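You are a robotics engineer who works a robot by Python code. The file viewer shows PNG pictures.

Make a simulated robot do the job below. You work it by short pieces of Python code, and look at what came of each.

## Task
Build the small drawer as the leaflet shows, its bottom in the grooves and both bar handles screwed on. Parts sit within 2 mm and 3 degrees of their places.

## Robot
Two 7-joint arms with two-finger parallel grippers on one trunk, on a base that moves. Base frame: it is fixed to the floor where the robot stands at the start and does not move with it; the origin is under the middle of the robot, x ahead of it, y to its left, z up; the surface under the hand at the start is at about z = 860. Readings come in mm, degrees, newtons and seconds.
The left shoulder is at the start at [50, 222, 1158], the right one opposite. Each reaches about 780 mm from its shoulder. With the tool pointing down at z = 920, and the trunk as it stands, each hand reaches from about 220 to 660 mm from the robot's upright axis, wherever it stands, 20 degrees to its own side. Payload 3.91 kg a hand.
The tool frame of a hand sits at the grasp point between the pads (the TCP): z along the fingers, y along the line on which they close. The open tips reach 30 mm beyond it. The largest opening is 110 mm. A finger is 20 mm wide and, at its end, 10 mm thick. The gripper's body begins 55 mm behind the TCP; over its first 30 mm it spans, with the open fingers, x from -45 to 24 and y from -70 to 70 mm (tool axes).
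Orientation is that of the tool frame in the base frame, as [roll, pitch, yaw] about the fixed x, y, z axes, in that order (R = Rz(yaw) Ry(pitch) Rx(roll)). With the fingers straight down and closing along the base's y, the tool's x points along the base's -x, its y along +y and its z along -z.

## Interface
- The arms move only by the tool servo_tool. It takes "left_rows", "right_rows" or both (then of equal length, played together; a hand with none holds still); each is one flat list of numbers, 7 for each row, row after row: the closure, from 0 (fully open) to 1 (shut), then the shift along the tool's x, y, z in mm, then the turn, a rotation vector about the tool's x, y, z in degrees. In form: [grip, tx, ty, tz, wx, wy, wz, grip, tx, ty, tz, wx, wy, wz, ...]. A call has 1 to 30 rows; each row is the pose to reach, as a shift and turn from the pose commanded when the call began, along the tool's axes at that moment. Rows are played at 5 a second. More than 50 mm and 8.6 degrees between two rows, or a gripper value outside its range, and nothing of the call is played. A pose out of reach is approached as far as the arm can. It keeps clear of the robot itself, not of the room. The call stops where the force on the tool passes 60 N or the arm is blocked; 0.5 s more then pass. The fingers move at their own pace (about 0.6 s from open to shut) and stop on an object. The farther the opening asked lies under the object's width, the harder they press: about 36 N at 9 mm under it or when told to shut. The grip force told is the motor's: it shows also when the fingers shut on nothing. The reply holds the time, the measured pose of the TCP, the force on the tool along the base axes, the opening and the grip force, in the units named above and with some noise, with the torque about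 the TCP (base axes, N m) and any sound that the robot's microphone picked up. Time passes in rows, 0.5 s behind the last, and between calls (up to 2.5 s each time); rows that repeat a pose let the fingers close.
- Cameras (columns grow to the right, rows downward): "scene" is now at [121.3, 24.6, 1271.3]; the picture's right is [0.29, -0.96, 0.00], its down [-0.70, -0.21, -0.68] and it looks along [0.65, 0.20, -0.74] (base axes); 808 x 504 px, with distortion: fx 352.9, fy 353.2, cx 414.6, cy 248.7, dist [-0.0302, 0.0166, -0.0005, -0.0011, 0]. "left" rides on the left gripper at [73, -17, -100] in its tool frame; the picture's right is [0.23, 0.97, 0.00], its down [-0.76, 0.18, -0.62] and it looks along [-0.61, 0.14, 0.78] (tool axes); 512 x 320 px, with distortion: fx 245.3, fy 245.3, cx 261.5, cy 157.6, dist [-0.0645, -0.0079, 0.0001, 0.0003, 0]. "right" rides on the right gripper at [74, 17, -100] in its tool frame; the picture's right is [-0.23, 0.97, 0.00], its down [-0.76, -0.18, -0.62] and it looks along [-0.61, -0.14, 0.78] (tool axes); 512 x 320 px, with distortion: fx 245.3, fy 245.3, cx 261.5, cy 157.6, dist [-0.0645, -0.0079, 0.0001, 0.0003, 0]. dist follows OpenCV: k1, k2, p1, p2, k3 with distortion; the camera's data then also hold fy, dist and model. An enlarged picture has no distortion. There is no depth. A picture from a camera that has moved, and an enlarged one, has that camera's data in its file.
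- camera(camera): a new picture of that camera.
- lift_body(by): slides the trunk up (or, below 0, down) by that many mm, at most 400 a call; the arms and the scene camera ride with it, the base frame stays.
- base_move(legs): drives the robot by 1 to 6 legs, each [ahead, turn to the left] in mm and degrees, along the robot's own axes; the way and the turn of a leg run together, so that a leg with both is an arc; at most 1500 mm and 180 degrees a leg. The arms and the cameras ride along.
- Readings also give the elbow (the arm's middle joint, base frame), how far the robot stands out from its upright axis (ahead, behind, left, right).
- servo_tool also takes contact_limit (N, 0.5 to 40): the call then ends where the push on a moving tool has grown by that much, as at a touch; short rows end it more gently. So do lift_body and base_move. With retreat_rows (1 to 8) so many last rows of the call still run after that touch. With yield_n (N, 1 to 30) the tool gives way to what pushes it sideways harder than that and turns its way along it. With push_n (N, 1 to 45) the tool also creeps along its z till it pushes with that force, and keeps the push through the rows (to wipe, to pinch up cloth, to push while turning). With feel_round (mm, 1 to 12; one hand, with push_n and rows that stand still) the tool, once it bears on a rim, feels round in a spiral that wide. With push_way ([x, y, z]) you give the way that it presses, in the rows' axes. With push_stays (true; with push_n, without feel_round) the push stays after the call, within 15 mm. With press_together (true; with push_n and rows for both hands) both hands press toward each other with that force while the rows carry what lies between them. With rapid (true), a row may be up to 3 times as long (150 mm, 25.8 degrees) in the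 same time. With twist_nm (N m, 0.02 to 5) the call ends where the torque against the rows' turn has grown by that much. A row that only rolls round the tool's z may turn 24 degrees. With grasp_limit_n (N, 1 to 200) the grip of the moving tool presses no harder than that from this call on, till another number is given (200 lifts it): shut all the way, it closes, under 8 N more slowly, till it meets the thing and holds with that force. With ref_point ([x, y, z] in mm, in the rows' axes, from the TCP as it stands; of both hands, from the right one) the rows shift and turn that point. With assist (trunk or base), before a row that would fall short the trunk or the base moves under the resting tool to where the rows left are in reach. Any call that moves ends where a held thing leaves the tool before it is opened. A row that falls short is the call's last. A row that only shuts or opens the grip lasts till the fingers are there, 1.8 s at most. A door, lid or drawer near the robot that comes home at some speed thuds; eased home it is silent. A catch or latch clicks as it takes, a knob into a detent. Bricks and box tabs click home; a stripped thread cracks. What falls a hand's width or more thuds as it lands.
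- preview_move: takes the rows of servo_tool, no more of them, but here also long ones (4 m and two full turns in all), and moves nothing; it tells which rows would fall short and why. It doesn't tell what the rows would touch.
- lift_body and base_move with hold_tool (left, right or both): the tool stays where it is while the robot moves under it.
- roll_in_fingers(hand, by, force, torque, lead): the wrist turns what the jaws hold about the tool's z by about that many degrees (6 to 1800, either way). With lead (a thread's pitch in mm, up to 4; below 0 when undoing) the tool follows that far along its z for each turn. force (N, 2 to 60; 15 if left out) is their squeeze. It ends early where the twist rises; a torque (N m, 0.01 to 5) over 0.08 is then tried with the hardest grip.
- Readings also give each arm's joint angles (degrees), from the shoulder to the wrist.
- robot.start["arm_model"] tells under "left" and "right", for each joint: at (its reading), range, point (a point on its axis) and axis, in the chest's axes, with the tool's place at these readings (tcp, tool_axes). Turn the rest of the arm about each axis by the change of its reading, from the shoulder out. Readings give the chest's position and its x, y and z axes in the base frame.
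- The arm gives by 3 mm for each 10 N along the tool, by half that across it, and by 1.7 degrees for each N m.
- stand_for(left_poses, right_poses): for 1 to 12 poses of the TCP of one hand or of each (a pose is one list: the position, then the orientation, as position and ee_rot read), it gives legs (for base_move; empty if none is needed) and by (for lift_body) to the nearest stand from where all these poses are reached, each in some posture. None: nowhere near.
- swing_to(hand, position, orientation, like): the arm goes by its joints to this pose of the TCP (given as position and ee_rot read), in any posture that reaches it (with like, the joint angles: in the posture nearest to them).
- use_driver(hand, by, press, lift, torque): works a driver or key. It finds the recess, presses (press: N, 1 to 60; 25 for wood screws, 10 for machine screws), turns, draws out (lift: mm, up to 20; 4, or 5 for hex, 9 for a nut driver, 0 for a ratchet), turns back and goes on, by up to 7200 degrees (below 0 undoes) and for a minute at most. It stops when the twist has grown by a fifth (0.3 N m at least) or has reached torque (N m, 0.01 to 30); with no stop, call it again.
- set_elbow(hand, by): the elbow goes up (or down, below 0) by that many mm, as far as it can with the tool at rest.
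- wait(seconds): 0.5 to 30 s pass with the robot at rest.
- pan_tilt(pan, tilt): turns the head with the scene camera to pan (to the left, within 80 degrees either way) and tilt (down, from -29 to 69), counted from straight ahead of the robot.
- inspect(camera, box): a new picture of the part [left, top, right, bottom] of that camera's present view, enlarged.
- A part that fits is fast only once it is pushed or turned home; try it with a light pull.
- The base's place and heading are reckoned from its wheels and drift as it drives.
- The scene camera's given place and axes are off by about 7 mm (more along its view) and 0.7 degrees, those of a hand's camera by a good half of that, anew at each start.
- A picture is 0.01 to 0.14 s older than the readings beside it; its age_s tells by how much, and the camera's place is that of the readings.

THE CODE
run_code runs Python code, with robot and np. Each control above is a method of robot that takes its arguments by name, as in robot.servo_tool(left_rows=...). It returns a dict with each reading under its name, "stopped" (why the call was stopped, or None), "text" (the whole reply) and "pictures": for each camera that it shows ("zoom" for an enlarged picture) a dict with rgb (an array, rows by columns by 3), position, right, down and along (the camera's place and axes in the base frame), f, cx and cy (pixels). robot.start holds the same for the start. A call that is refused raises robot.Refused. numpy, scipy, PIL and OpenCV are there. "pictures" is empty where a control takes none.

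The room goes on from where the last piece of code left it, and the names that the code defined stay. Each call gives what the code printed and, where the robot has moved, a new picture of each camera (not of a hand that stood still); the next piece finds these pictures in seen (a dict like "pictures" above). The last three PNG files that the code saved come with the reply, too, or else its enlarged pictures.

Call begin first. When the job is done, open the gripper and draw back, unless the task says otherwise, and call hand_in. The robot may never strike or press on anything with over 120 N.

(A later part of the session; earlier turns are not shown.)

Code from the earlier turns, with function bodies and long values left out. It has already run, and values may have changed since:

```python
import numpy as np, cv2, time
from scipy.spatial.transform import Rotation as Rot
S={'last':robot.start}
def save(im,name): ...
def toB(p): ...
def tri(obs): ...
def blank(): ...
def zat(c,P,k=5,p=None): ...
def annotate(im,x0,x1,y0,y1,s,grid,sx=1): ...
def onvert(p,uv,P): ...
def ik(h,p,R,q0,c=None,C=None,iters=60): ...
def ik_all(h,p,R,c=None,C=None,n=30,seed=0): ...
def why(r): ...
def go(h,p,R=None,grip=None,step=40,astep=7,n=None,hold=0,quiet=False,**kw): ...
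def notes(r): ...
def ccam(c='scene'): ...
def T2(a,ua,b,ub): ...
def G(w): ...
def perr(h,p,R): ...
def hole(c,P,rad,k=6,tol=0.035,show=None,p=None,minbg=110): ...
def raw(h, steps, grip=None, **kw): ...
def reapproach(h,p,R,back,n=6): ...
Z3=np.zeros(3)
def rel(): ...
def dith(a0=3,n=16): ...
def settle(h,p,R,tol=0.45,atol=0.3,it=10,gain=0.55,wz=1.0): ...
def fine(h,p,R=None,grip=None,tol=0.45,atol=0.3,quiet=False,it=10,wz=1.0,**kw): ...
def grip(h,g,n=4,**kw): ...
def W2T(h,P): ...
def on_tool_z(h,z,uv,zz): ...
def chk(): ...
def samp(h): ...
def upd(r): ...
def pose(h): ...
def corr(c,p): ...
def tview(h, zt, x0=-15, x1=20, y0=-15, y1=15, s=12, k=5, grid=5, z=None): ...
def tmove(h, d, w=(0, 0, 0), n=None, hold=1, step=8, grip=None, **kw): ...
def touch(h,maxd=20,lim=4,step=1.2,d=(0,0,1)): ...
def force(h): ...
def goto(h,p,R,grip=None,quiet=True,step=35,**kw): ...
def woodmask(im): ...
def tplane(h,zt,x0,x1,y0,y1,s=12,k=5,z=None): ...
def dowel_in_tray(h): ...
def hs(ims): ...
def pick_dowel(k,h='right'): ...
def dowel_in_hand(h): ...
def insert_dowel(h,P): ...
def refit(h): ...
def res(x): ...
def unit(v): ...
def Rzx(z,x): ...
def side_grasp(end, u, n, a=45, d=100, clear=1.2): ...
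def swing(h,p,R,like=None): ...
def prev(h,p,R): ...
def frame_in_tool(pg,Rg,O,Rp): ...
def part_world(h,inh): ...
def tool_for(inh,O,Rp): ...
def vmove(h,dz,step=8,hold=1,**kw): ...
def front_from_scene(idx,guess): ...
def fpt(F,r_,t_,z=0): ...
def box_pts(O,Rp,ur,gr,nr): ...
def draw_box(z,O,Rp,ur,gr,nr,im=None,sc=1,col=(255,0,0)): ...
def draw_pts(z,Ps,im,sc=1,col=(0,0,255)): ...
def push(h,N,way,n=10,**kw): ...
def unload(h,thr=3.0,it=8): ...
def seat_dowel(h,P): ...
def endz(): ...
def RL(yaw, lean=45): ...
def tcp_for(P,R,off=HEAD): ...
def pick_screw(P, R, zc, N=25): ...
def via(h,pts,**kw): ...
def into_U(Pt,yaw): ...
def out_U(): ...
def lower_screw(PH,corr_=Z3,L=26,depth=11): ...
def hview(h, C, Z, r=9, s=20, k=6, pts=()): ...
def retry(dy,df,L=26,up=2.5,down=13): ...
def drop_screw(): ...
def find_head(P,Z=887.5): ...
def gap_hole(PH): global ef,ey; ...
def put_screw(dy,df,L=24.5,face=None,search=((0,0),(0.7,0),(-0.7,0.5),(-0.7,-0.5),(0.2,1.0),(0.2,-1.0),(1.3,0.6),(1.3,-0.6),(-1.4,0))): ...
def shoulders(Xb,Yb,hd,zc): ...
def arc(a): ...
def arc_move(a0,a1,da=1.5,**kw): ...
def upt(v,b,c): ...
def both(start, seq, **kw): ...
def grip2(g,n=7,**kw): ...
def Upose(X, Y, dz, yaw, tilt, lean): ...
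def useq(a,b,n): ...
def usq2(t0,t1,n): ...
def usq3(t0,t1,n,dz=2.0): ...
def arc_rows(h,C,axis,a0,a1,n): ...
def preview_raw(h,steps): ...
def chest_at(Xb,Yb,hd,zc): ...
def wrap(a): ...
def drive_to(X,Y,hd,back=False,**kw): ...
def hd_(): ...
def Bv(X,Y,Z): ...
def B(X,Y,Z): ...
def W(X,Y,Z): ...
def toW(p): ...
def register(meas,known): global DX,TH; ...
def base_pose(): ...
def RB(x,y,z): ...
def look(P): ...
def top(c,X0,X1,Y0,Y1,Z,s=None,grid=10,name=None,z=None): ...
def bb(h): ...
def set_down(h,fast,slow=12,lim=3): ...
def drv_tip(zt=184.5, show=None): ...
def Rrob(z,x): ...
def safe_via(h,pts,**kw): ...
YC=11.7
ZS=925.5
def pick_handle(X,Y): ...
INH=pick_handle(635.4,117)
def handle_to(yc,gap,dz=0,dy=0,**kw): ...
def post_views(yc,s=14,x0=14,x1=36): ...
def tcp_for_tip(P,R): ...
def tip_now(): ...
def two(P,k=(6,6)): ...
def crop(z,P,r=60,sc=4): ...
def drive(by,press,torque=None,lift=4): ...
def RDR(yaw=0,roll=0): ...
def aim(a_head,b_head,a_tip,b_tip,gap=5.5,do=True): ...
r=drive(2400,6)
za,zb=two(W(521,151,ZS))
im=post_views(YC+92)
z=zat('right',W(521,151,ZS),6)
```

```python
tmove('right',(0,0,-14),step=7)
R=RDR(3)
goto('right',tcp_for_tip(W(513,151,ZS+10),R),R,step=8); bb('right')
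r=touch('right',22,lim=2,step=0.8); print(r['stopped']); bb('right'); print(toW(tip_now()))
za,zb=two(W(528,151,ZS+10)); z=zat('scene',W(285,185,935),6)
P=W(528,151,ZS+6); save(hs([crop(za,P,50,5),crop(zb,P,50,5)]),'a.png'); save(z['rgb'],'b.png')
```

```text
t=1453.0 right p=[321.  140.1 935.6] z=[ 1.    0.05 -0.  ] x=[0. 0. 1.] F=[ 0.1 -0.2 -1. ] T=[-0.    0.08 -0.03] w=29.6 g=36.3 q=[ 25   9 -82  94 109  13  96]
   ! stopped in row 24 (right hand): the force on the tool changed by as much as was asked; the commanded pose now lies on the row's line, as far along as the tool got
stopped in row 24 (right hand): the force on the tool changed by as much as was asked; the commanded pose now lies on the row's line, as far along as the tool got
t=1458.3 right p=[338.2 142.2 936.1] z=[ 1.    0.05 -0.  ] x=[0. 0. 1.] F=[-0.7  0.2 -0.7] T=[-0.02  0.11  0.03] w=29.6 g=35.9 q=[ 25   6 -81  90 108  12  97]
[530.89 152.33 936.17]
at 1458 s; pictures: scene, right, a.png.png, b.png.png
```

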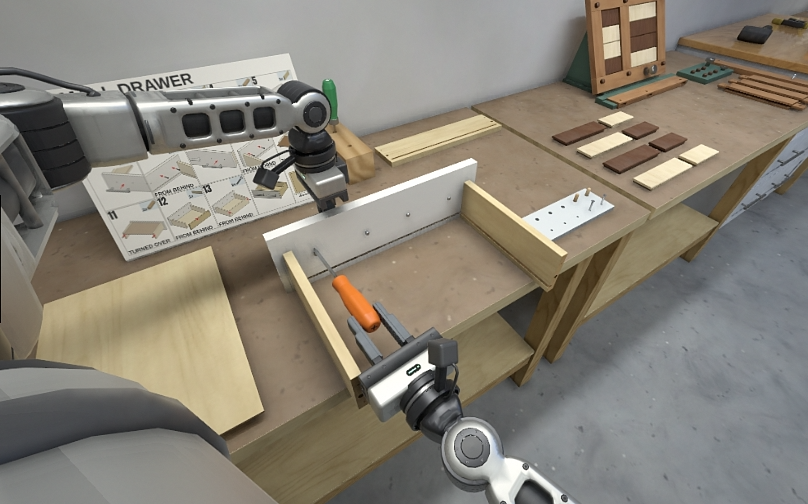

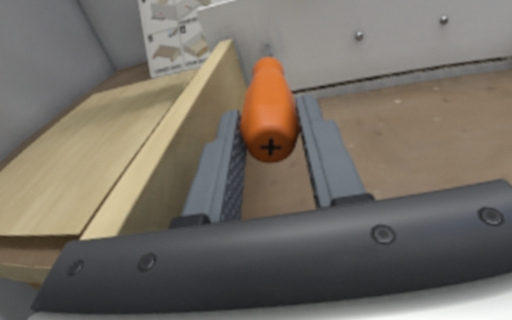

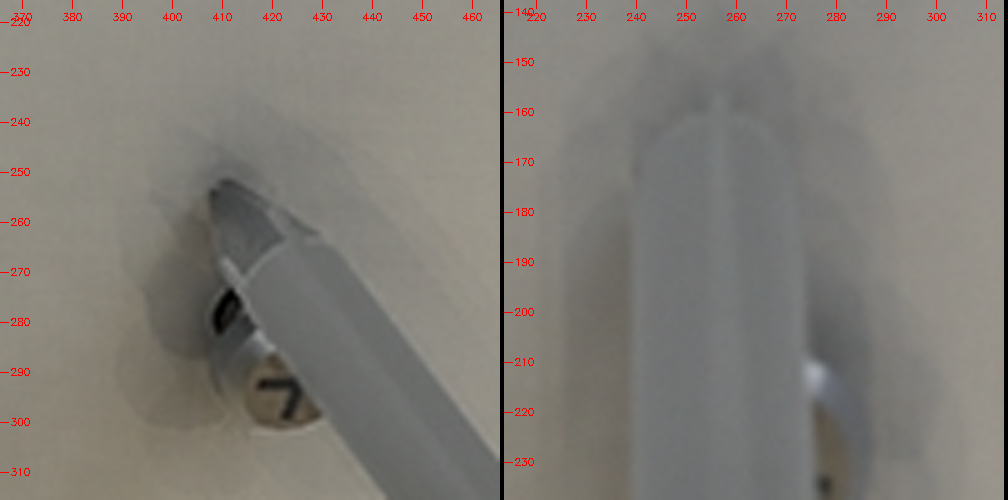

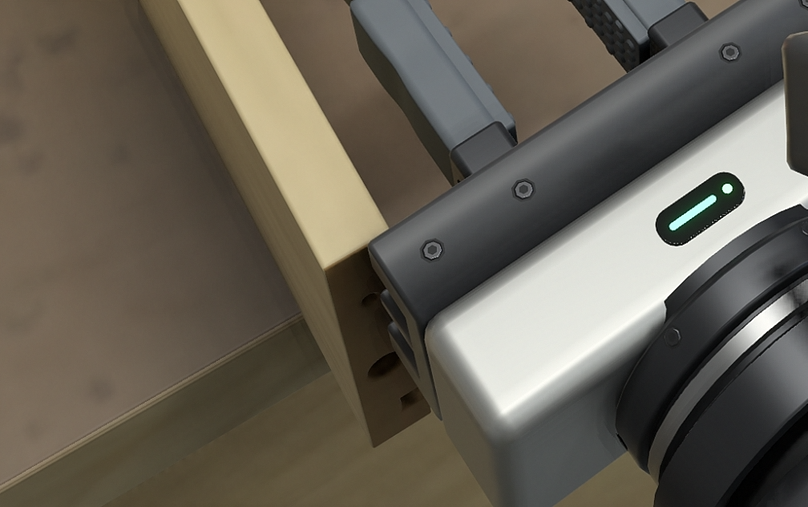

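```python
TIP=np.array([1.6,-0.5,191.5])
tmove('right',(0,0,-16),step=8)
R=RDR(3.5)
goto('right',tcp_for_tip(W(514,151,ZS),R),R,step=8); bb('right'); print(toW(tip_now()))
P=W(520,151,ZS); za,zb=two(P)
save(hs([crop(za,P,40,6),crop(zb,P,40,6)]),'a.png'); save(za['rgb'],'b.png')
```

```text
t=1459.8 right p=[323.1 138.8 923.2] z=[1.   0.06 0.  ] x=[-0.  0.  1.] F=[-1.   0.4  0. ] T=[-0.05  0.05  0.02] w=29.6 g=36.0 q=[ 22   8 -79  90  92  10 111]
[514.16 150.88 925.75]
at 1460 s; pictures: scene, right, a.png.png, b.png.png
```

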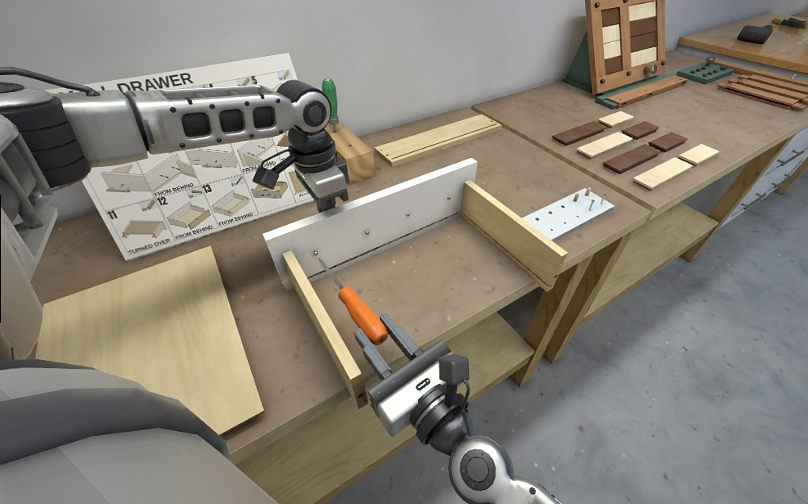

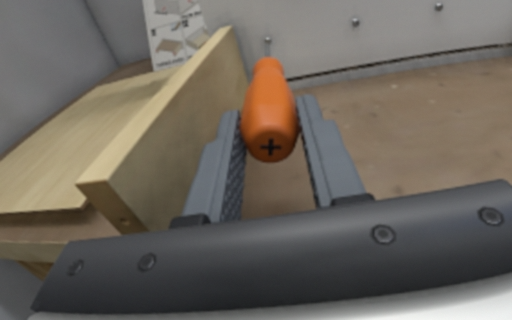

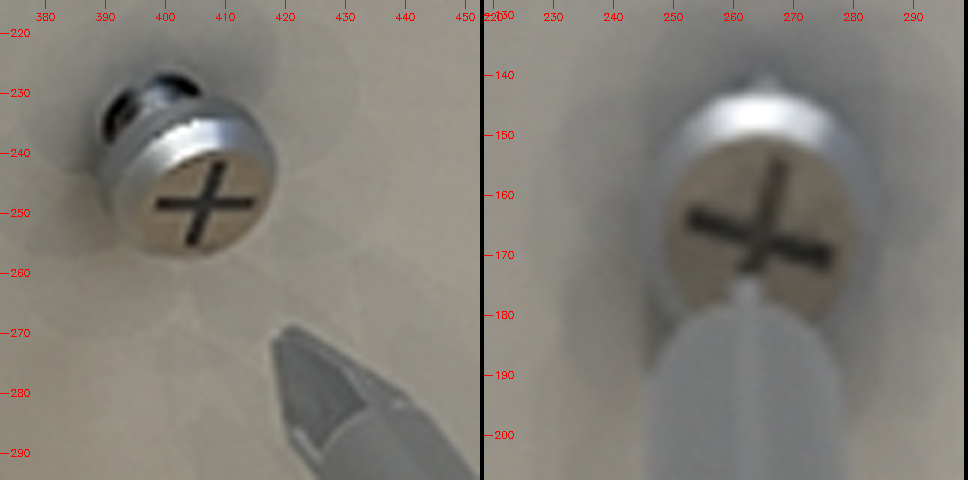

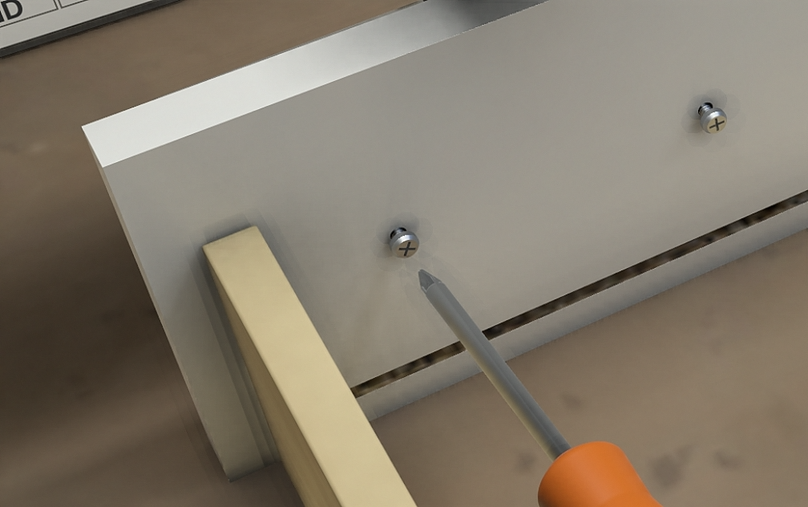

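```python
hd,tp=aim((406.5,248.3),(264.5,166.5),(420,270),(262.2,174.5))
r=drive(1500,7)
P=W(524,151,ZS); za=zat('scene',P,6)
save(hs([crop(za,P,40,6),post_views(YC+92,s=9)]),'a.png')
```

```text
head [524.8 150.9 924.3] tip [514.1 150.9 925.3] move [ 5.26 -0.31 -1.06] tip in tool [  1.2  -0.5 191.4]
   ! turned: 281.0
stopped None
t=1514.5 right p=[335.  143.2 926.7] z=[ 1.    0.05 -0.01] x=[ 0.05 -0.97 -0.25] F=[ 0.6  0.1 -1.2] T=[-0.05  0.15 -0.08] w=26.6 g=36.3 q=[ 13   3 -68  89 164   2 134]
t=1514.5 left p=[578.2 102.9 950.5] z=[-0.03 -0.   -1.  ] x=[ 0.  1. -0.] F=[ 3.2  0.4 -0.2] T=[ 0.06 -0.07 -0.11] w=10.4 g=35.9 q=[ 73  68 -85  84  86 -79 -10]
tip [526.3 150.9 925.1]
at 1515 s; pictures: scene, right, a.png.png
```

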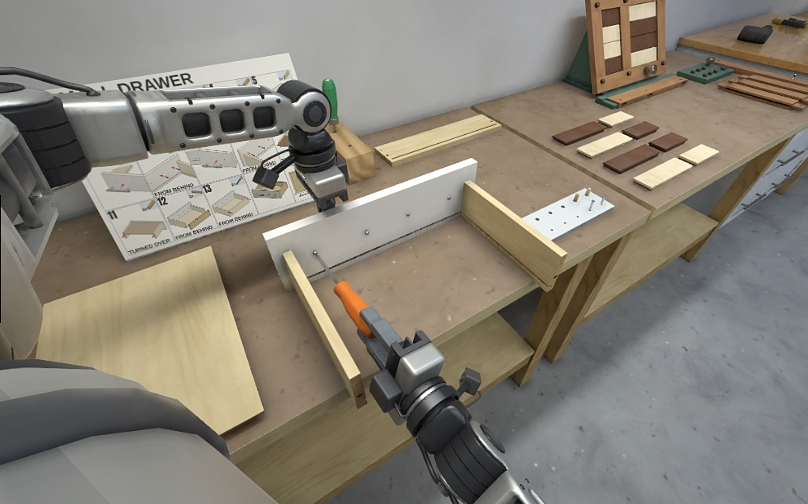

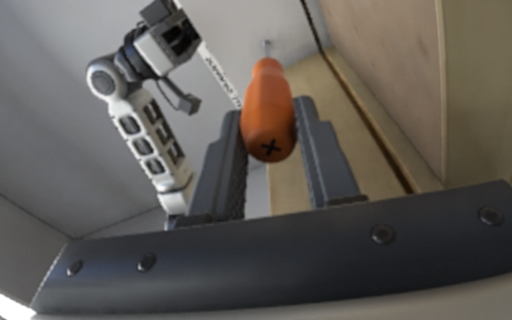

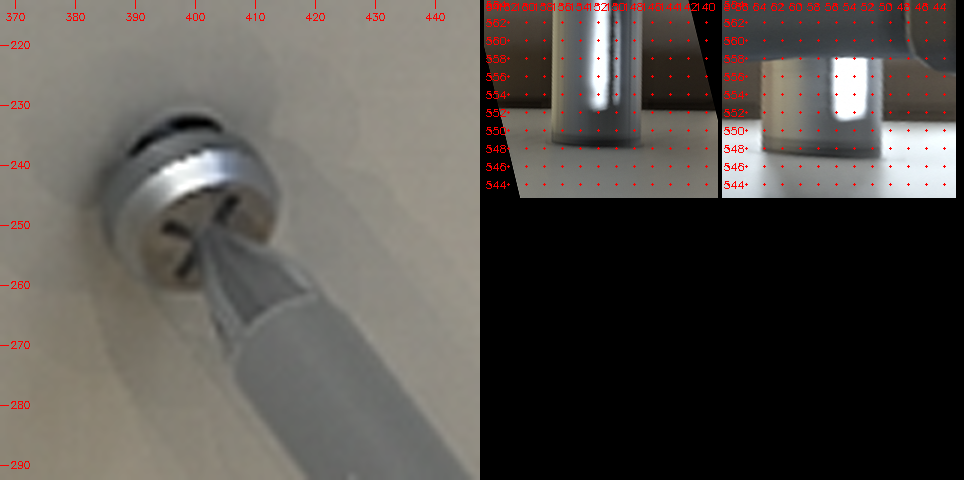

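```python
tmove('right',(0,0,-10),step=5)
raw('left',[(B(0.6,0,0),Z3)]*2)
grip('left',G(18),n=4); bb('left')
raw('left',[(B(0,8*k,0),Z3) for k in (1,2,3,3.9,3.9)]); bb('left')
grip('left',1,n=6); bb('left')
P=W(524,151,ZS); za=zat('scene',P,6)
save(hs([crop(za,P,40,6),post_views(YC+92,s=9)]),'a.png')
```

```text
t=1517.0 left p=[578.1 102.5 950.2] z=[-0.03 -0.   -1.  ] x=[ 0.  1. -0.] F=[ 0.2 -0.7 -0.8] T=[ 0.01 -0.    0.01] w=17.8 g=0.1 q=[ 73  68 -85  84  86 -79 -10]
t=1518.1 left p=[578.3 132.1 949.5] z=[-0.03 -0.   -1.  ] x=[ 0.  1. -0.] F=[-1.3 -0.2  0.6] T=[-0.02  0.01 -0.04] w=17.8 g=0.2 q=[ 72  73 -84  89  87 -78 -10]
t=1519.7 left p=[578.5 131.9 949.4] z=[-0.03 -0.   -1.  ] x=[ 0.  1. -0.] F=[ 1.8 -0.5  0.1] T=[ 0.02  0.03 -0.02] w=11.0 g=36.5 q=[ 72  73 -84  89  87 -78 -10]
at 1520 s; pictures: scene, right, left, a.png.png
```

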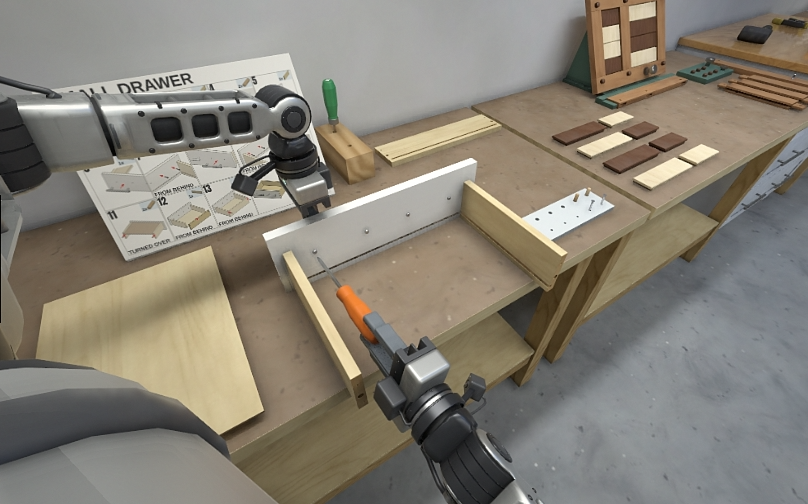

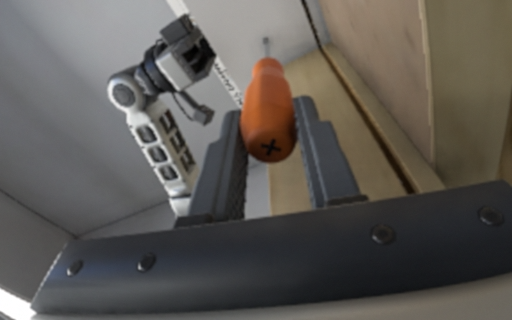

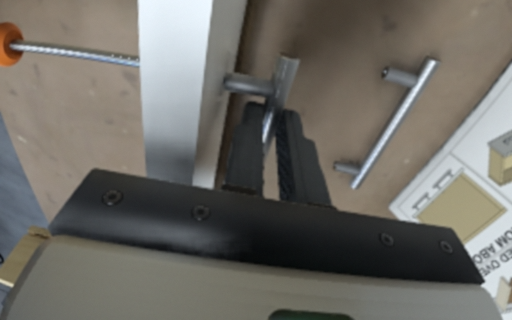

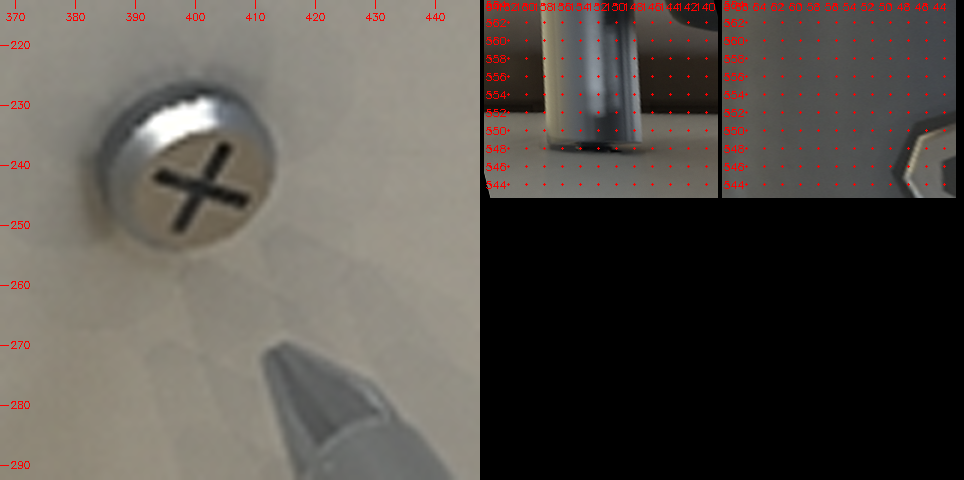

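```python
raw('left',[(B(0,-0.3,1.6),Z3)]*3); bb('left')
R=RDR(3.5)
goto('right',tcp_for_tip(W(516,151,ZS),R),R,step=8); bb('right'); print(toW(tip_now()))
P=W(522,151,ZS); za,zb=two(P)
save(hs([crop(za,P,40,6),crop(zb,P,40,6)]),'a.png'); save(za['rgb'],'b.png')
```

```text
t=1520.6 left p=[578.4 131.9 949.8] z=[-0.03 -0.   -1.  ] x=[ 0.  1. -0.] F=[ 0.8  0.1 -3.1] T=[ 0.02 -0.13 -0.02] w=11.0 g=35.7 q=[ 72  73 -84  89  86 -78 -10]
t=1524.8 right p=[324.9 136.9 924.4] z=[1.   0.06 0.  ] x=[-0. -0.  1.] F=[-0.6  0.1  0.1] T=[ 0.05  0.03 -0.01] w=26.6 g=36.1 q=[ 10   4 -64  90  88  -4 103]
[515.99 149.65 926.17]
at 1525 s; pictures: scene, right, a.png.png, b.png.png
```

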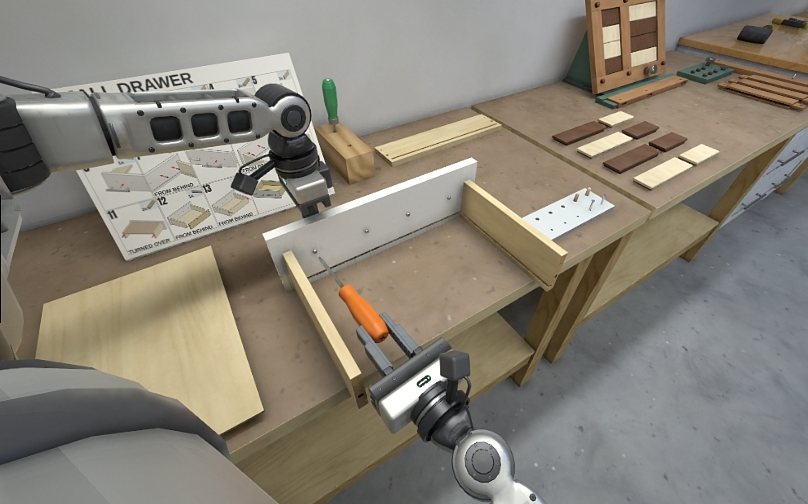

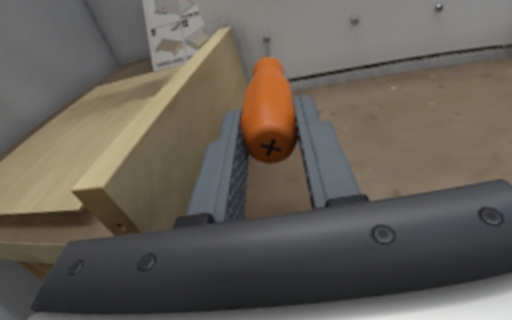

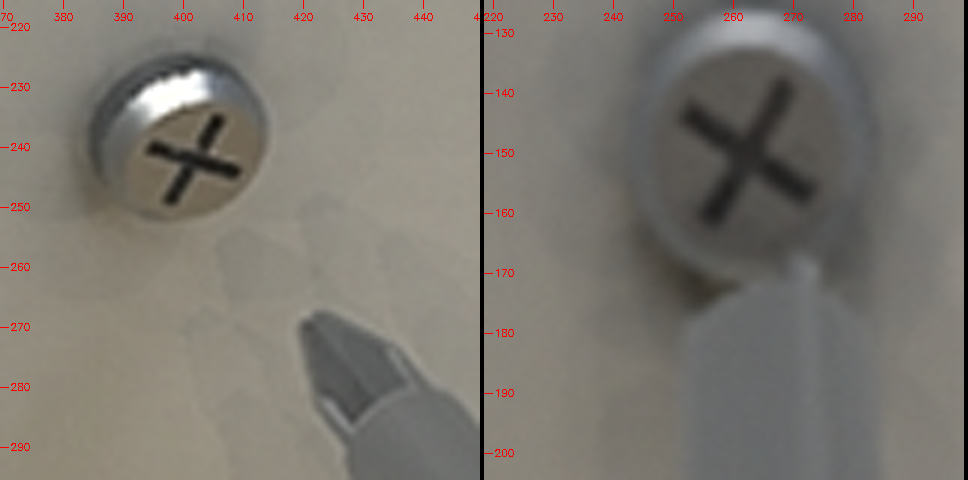

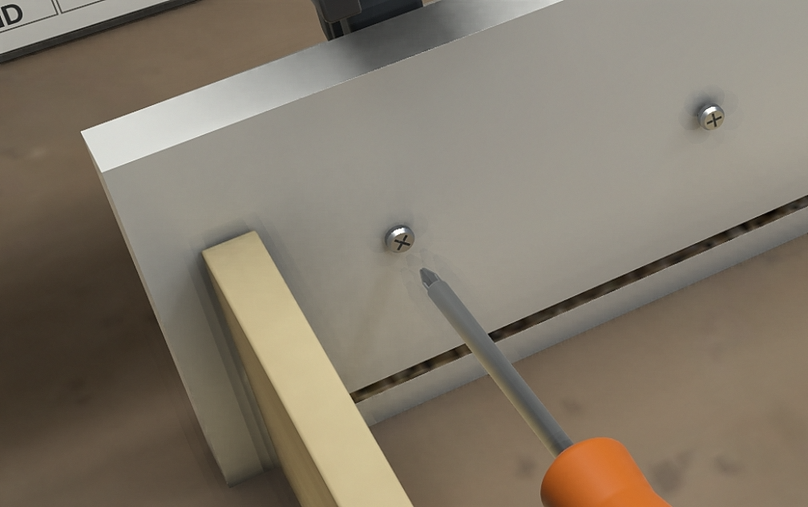

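```python
raw('left',[(B(0,0,-0.8),Z3)]*2)
grip('left',G(19),n=4)
raw('left',[(B(0,-8*k,0),Z3) for k in (1,2,3,3.7,3.7)]); bb('left')
im=post_views(YC+92,x0=12,x1=38); save(im,'a.png')
z=zat('left',W(570,120,ZS),2.2); save(top('left',535,595,40,185,ZS,s=6,grid=10,z=z),'b.png')
```

```text
t=1529.1 left p=[577.1 102.3 950.2] z=[-0.03 -0.   -1.  ] x=[ 0.  1. -0.] F=[-0.4 -0.5  0.3] T=[-0.04 -0.01 -0.01] w=19.2 g=0.0 q=[ 72  68 -84  84  86 -80  -9]
at 1529 s; pictures: scene, right, left, a.png.png, b.png.png
```

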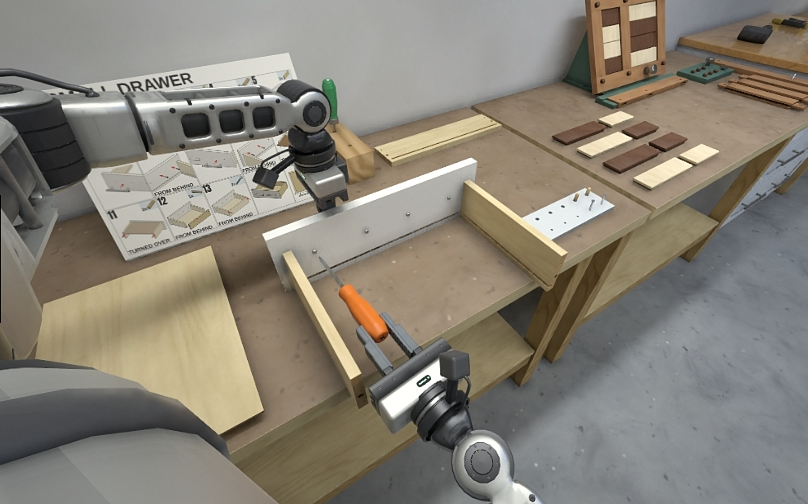

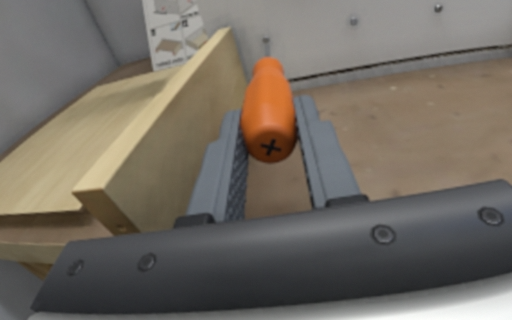

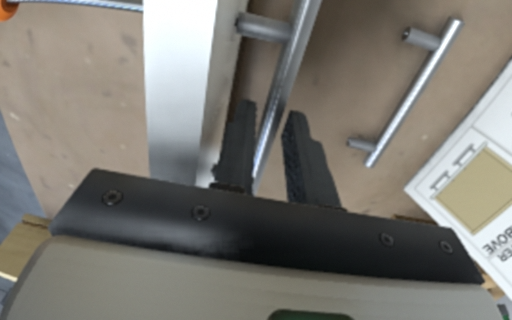

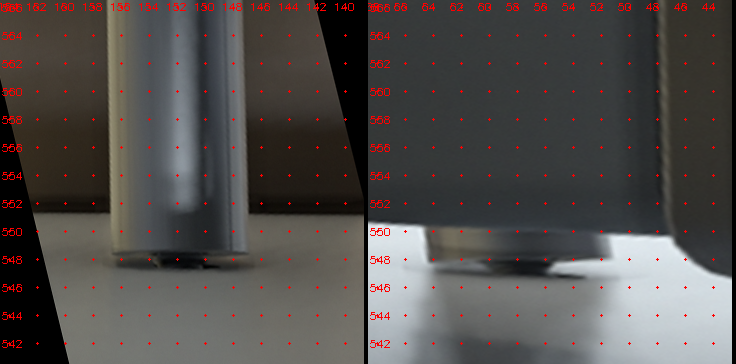

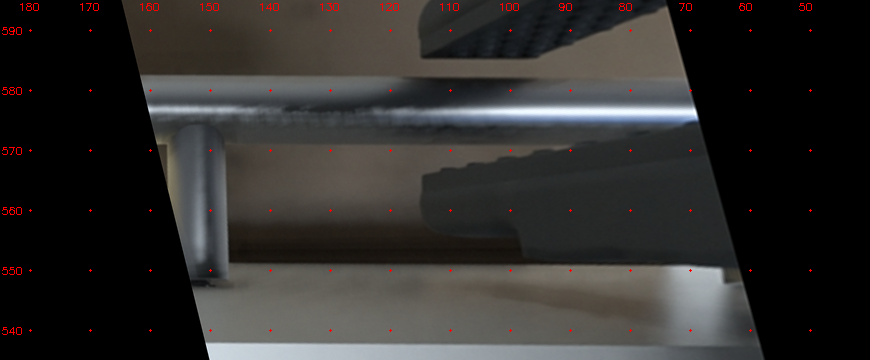

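```python
ims=[]
for y in (151,55.5,-32.3):
    P=W(525,y,ZS); ims.append(crop(zat('scene',P,6),P,26,6))
ims2=[]
for y in (151,55.5,-32.3):
    P=W(525,y,ZS); z=zat('right',P,6); ims2.append(crop(z,P,39,4))
save(np.vstack([hs(ims),hs(ims2)]),'a.png')
```

```text
at 1529 s; pictures: a.png.png
```

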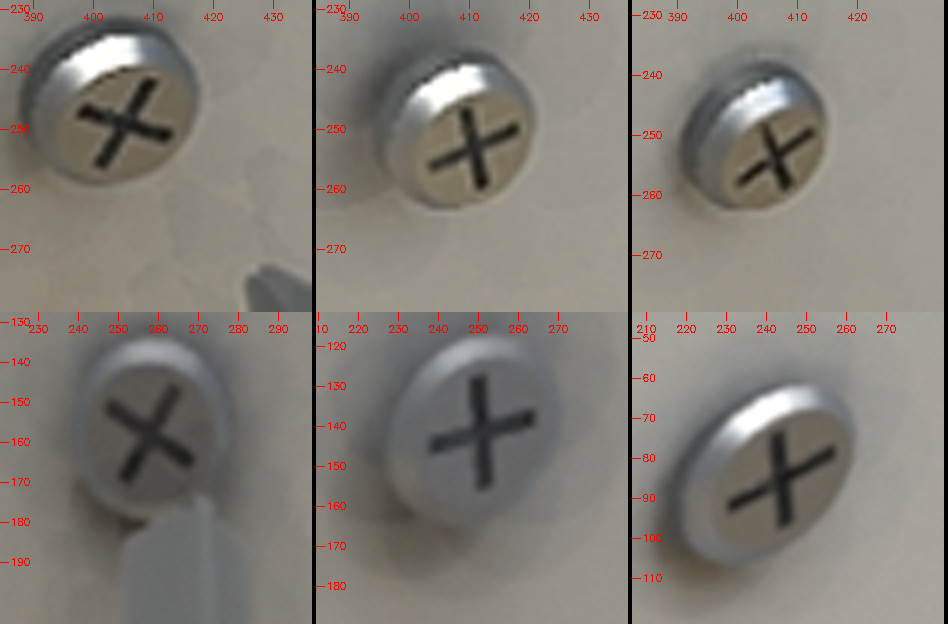

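```python
for y,a,b in [(151,(405,249.3),(258,158)),(55.5,(410.5,252.5),(251.5,141.5)),(-32.3,(406,253.5),(244.5,85.5))]:
    P=W(525,y,ZS); print(toW(tri([(zat('scene',P,6),a),(zat('right',P,6),b)])).round(1))
print(INH)
blank()
```

```text
[527.2 151.5 926.6]
[524.4  55.5 927.1]
[526.4 -32.5 924.7]
(array([-0.9 ,  0.02, 26.01]), array([[-0.  ,  1.  , -0.  ],
       [ 1.  ,  0.  , -0.03],
       [-0.03, -0.  , -1.  ]]))
at 1529 s; pictures: none, as the robot has not moved
```

```python
def rot_about(h,P,w,n=3,hold=1,**kw):
    p,R=pose(h); st=[]
    for i in list(range(1,n+1))+[n]*hold:
        wi=np.array(w,float)*i/n; st.append((P+Rot.from_rotvec(wi,degrees=True).apply(p-P)-p,wi))
    return raw(h,st,**kw)
raw('left',[(B(0.3,-7.5*k,0.3),Z3) for k in (1,2,3,4,4)]); bb('left')
Pm=W(541,72,ZS)
rot_about('left',Pm,B(0,4.3,0)); bb('left')
grip('left',1,n=6); bb('left')
rot_about('left',Pm,B(0,-4.3,0),n=4); bb('left')
R=RDR(0)
tmove('right',(0,0,-12),step=6)
safe_via('right',[(tcp_for_tip(W(504,58,ZS),R),R)])
goto('right',tcp_for_tip(W(513,55.5,ZS),R),R,step=8); bb('right'); print(toW(tip_now()))
P=W(520,55.5,ZS); za,zb=two(P)
save(hs([crop(za,P,40,6),crop(zb,P,40,6)]),'a.png'); save(za['rgb'],'b.png')
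```

```text
t=1530.3 left p=[578.4  72.3 949.8] z=[-0.03 -0.   -1.  ] x=[ 0.  1. -0.] F=[-0.6  0.3 -0.1] T=[-0.01 -0.02  0.01] w=19.2 g=0.0 q=[ 73  62 -83  78  85 -81 -10]
t=1531.2 left p=[580.2  74.6 947.8] z=[-0.1   0.   -0.99] x=[-0.  1.  0.] F=[ 0.9 -0.8 -0.1] T=[ 0.01 -0.02  0.01] w=19.2 g=0.1 q=[ 72  61 -82  74  90 -82 -14]
t=1532.8 left p=[580.   74.6 947.9] z=[-0.11  0.   -0.99] x=[0. 1. 0.] F=[-0.   0.3  0.3] T=[-0.01  0.01  0.03] w=11.1 g=35.8 q=[ 72  61 -82  74  90 -82 -14]
t=1534.4 left p=[578.7  73.6 951.8] z=[-0.03 -0.01 -1.  ] x=[ 0.    1.   -0.01] F=[-0.2  1.1  1.2] T=[-0.1   0.07 -0.03] w=11.1 g=36.3 q=[ 73  62 -82  78  86 -81 -10]
t=1537.8 right p=[322.5  55.6 923.9] z=[ 1.   -0.   -0.01] x=[0.01 0.   1.  ] F=[-0.3  0.2 -0.9] T=[-0.03  0.05 -0.03] w=26.6 g=35.9 q=[ 12   4 -54  87  98 -11  94]
[513.98  55.83 924.05]
at 1538 s; pictures: scene, right, left, a.png.png, b.png.png
```

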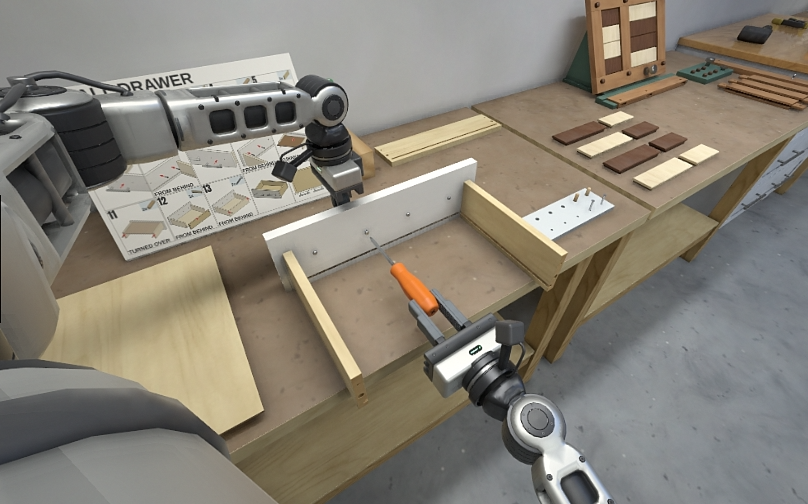

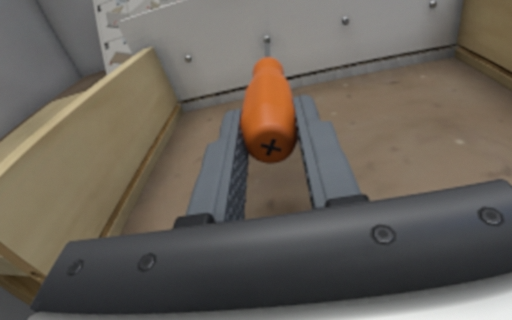

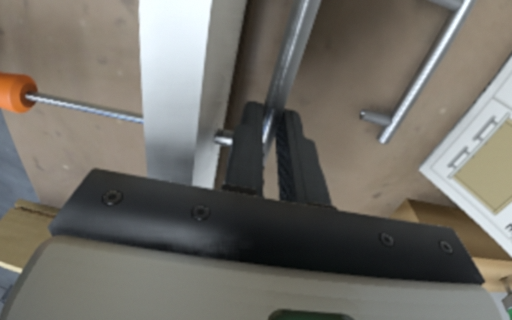

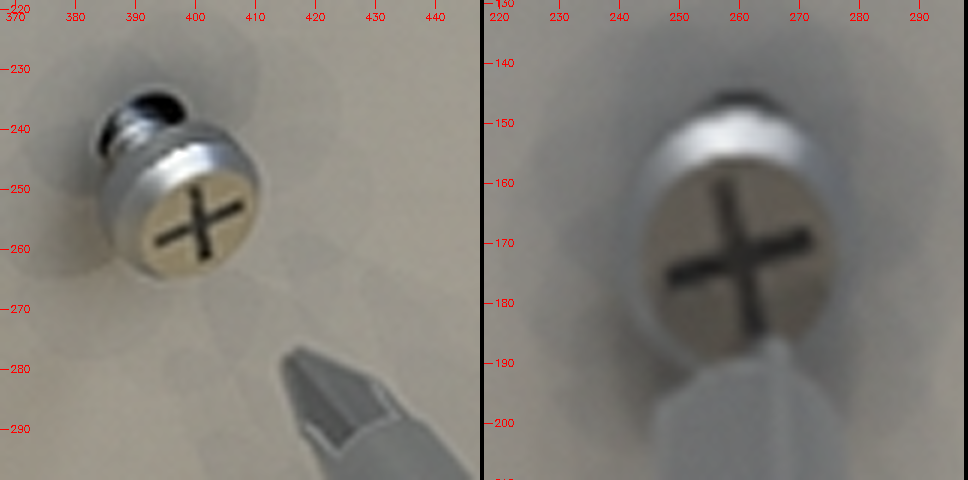

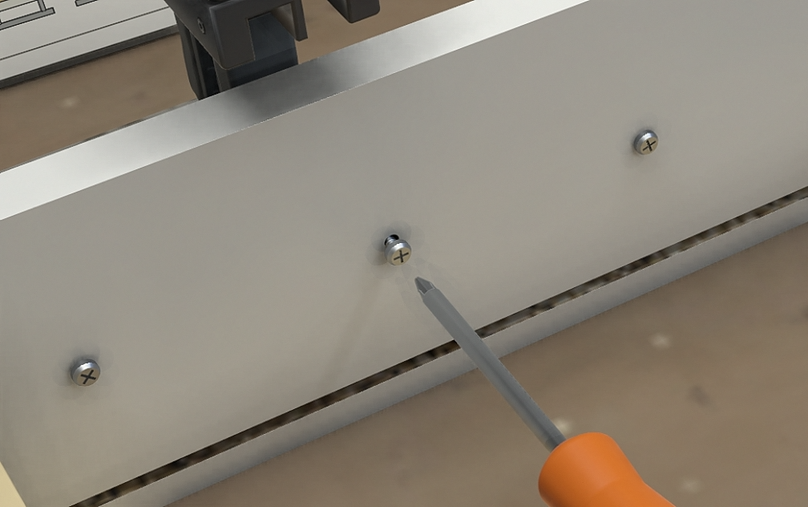

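```python
hd,tp=aim((400.7,255.8),(260.3,172.3),(416.3,277.5),(265.3,187.5))
r=drive(2400,10)
P=W(524,55.5,ZS); za=zat('scene',P,6)
save(hs([crop(za,P,40,6),post_views(YC+92,s=9)]),'a.png')
```

```text
head [524.1  55.5 923.8] tip [514.5  55.3 923. ] move [4.12 0.3  0.87] tip in tool [  0.6   0.1 192. ]
   ! turned: 264.0
stopped None
t=1595.0 right p=[333.2  56.1 924.3] z=[ 1.  0. -0.] x=[ 0. -1. -0.] F=[ 0.4  0.2 -0.8] T=[ 0.01  0.08 -0.04] w=26.6 g=35.9 q=[ 19   6 -62  84 131  -5 159]
t=1595.0 left p=[579.5  74.2 950.9] z=[-0.03 -0.01 -1.  ] x=[ 0.01  1.   -0.01] F=[ 2.4 -0.5  1.4] T=[-0.04  0.02 -0.15] w=11.1 g=36.2 q=[ 73  62 -82  78  86 -81 -10]
tip [524.7  55.  924.1]
at 1595 s; pictures: scene, right, a.png.png
```

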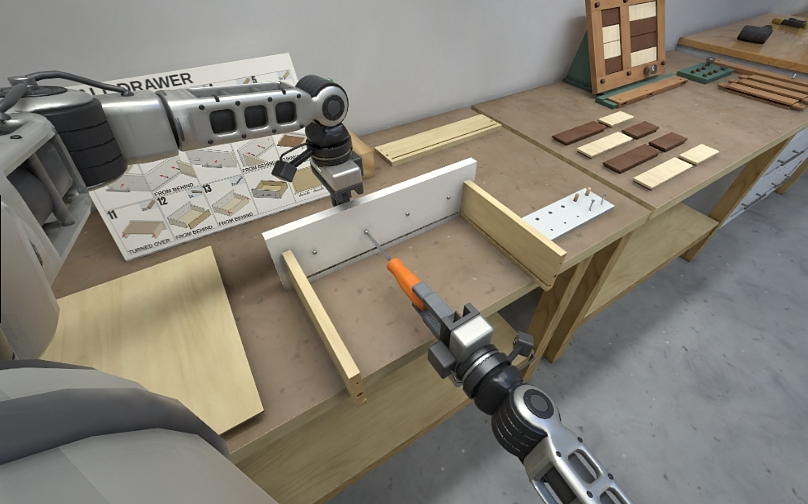

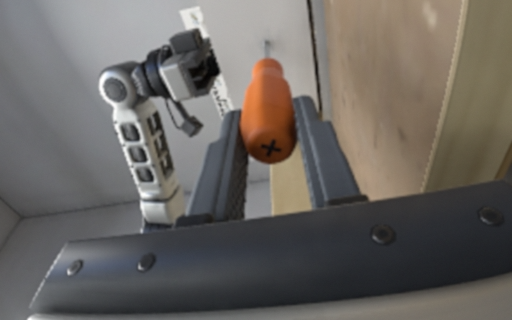

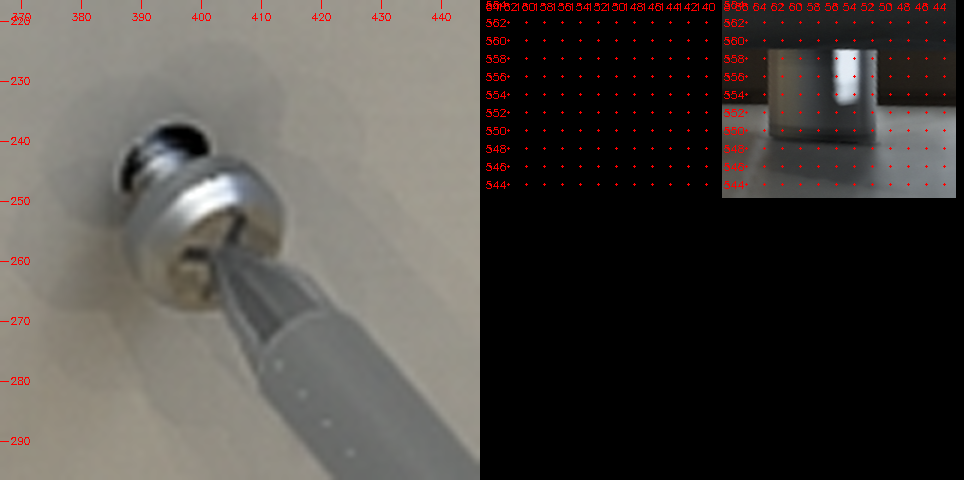

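```python
import time
t0=time.time(); r=drive(2400,10); print('wall',time.time()-t0)
P=W(524,55.5,ZS); za=zat('scene',P,6)
save(hs([crop(za,P,40,6),post_views(YC+92,s=9)]),'a.png')
```

```text
! turned: 324.0
stopped None
t=1644.8 right p=[334.3  54.3 924.8] z=[ 1.    0.   -0.01] x=[ 0.   -1.   -0.06] F=[ 0.3  0.6 -0.9] T=[-0.03  0.08  0.03] w=26.6 g=35.6 q=[ 20   6 -63  84 130  -5 164]
t=1644.8 left p=[579.5  74.1 950.7] z=[-0.03 -0.01 -1.  ] x=[ 0.01  1.   -0.01] F=[2.4 0.4 0.4] T=[-0.01  0.   -0.12] w=11.1 g=36.2 q=[ 73  62 -83  78  85 -81 -10]
tip [525.8  53.6 923.8]
wall 138.80954718589783
at 1645 s; pictures: scene, right, a.png.png
```

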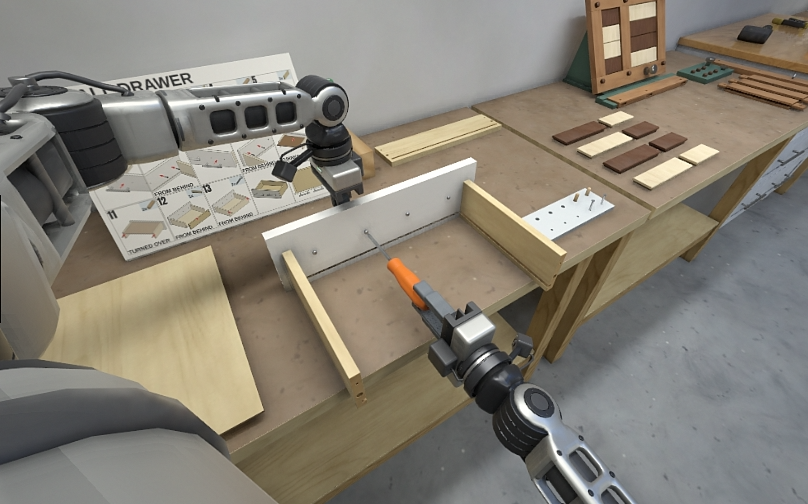

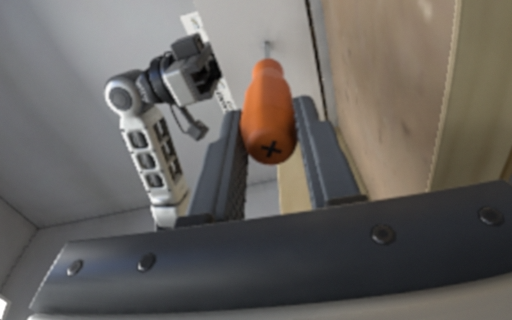

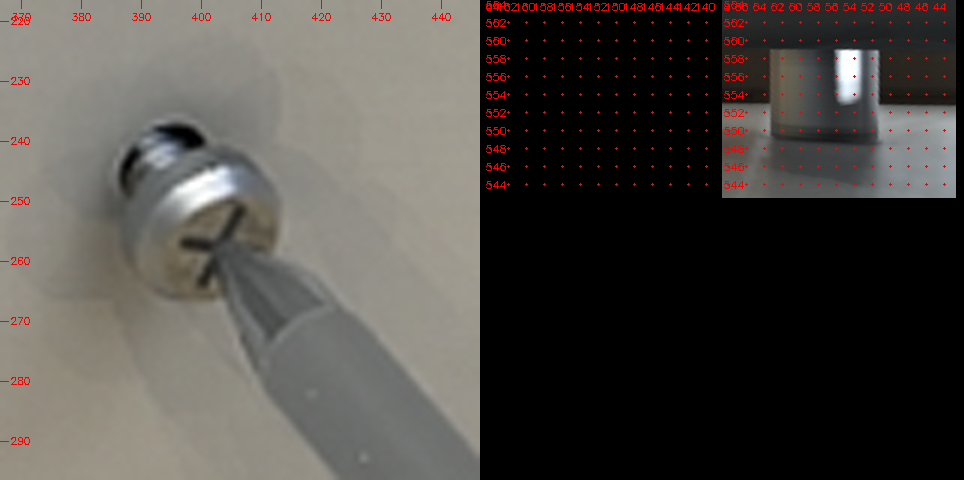

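```python
def rr(rows,**kw):
    flat=[]
    for d,w in rows: flat+=[1.0,*[float(x) for x in d],*[float(x) for x in w]]
    r=upd(robot.servo_tool(right_rows=flat,**kw)); return r
def rep(tag):
    st=S['st']; p,R=pose('right'); F=R.T@force('right'); T=R.T@np.array(st['right_torque'])
    print(f"{tag} t={st['t']} tip={toW(tip_now()).round(1)} z={toB(R[:,2])} Ft={F.round(1)} Tt={T.round(2)} w={st['right_gripper_width']} q={np.round(st['right_joint angles']).astype(int)[4:]} L={toB(force('left')).round(1)}")
TIP=np.array([0.6,0.0,192.0])
t0=time.time()
rep('start')
r=rr([((0,0,-4),Z3)]+[((0,0,-4),(0,0,-22.5*k)) for k in range(1,13)]); notes(r); rep('back')
r=rr([(Z3,Z3)]*8,push_n=8); notes(r); rep('in')
P=W(524,55.5,ZS); a=crop(zat('scene',P,6),P,30,6)
r=rr([(Z3,(0,0,22.5*k)) for k in range(1,13)],push_n=8,twist_nm=0.4); notes(r); rep('turn')
b=crop(zat('scene',P,6),P,30,6)
print('wall',time.time()-t0)
save(hs([a,b]),'a.png')
```

```text
start t=1644.8 tip=[526.3  54.6 923.3] z=[ 1.    0.   -0.01] Ft=[-0.5  0.9  0.3] Tt=[-0.08 -0.03 -0.03] w=26.6 q=[130  -5 164] L=[2.4 0.4 0.4]
back t=1648.1 tip=[521.   57.7 923.2] z=[ 1.    0.   -0.01] Ft=[ 0.8 -0.2 -0.4] Tt=[-0.01  0.04 -0.01] w=26.6 q=[ 93 -15 -81] L=[0.9 0.4 0.7]
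   ! the right forearm leant on something, up to 13 N
in t=1649.9 tip=[530.3  56.3 923.7] z=[ 1.  0. -0.] Ft=[-0.4  0.4 -4.1] Tt=[-0.1  -0.11 -0.04] w=26.6 q=[ 94 -16 -83] L=[ 4.8 -0.  -0.3]
   ! the right forearm leant on something, up to 15 N
turn t=1653.4 tip=[532.5  55.4 923.7] z=[ 1.    0.   -0.01] Ft=[ 0.4  0.9 -7.7] Tt=[-0.    0.06 -0.02] w=26.6 q=[165  -3 131] L=[ 5.6 -0.2  0.3]
wall 30.933138608932495
at 1653 s; pictures: scene, right, a.png.png
```

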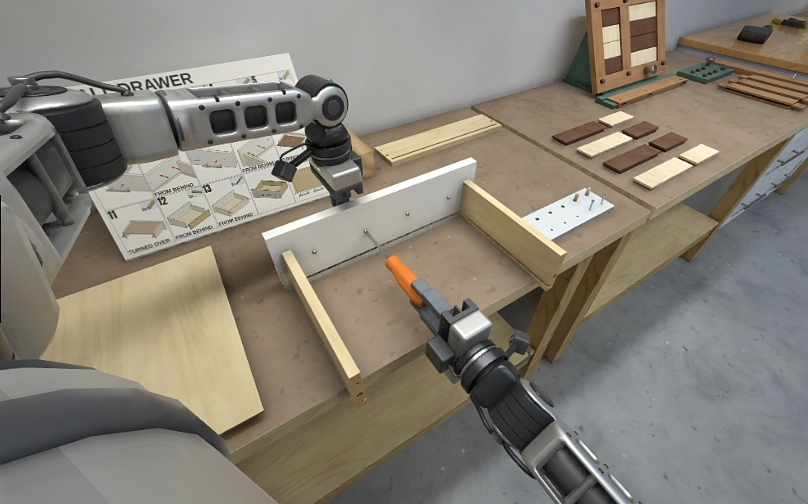

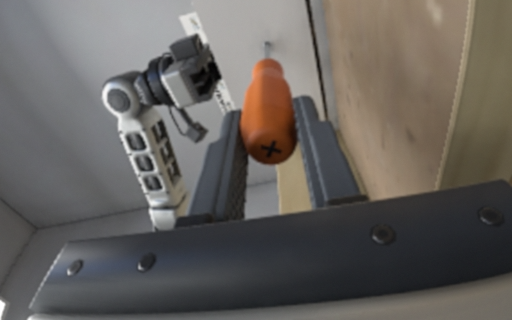

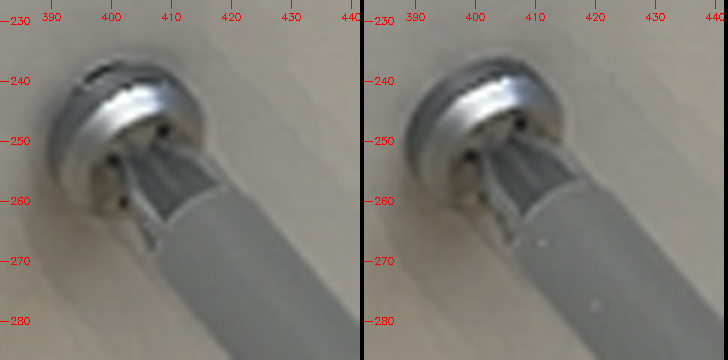

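```python
print('elbow',toW(np.array(S['st']['right_elbow'])).round(0),np.round(S['st']['right_joint angles']))
r=rr([((0,0,-6),Z3),((0,0,-12),Z3),((0,0,-12),Z3)]); notes(r); rep('out')
print('elbow',toW(np.array(S['st']['right_elbow'])).round(0),np.round(S['st']['right_joint angles']),S['st']['head pan, tilt'],S['st']['chest position'])
PT0=list(S['st']['head pan, tilt'])
r=upd(robot.pan_tilt(pan=-35,tilt=66)); notes(r)
blank()
```

```text
elbow [-135.   70.  960.] [ 22.   6. -66.  83. 165.  -3. 131.]
out t=1654.2 tip=[523.   57.3 924.1] z=[ 1.    0.01 -0.01] Ft=[-0.7 -0.3  0.3] Tt=[ 0.   -0.01  0.02] w=26.6 q=[165  -3 131] L=[1.6 0.3 0.7]
elbow [-146.   69.  960.] [ 22.   8. -66.  85. 165.  -3. 131.] [31.9, 44.3] [-56.8, 316.0, 1231.3]
at 1656 s; pictures: scene, right
```

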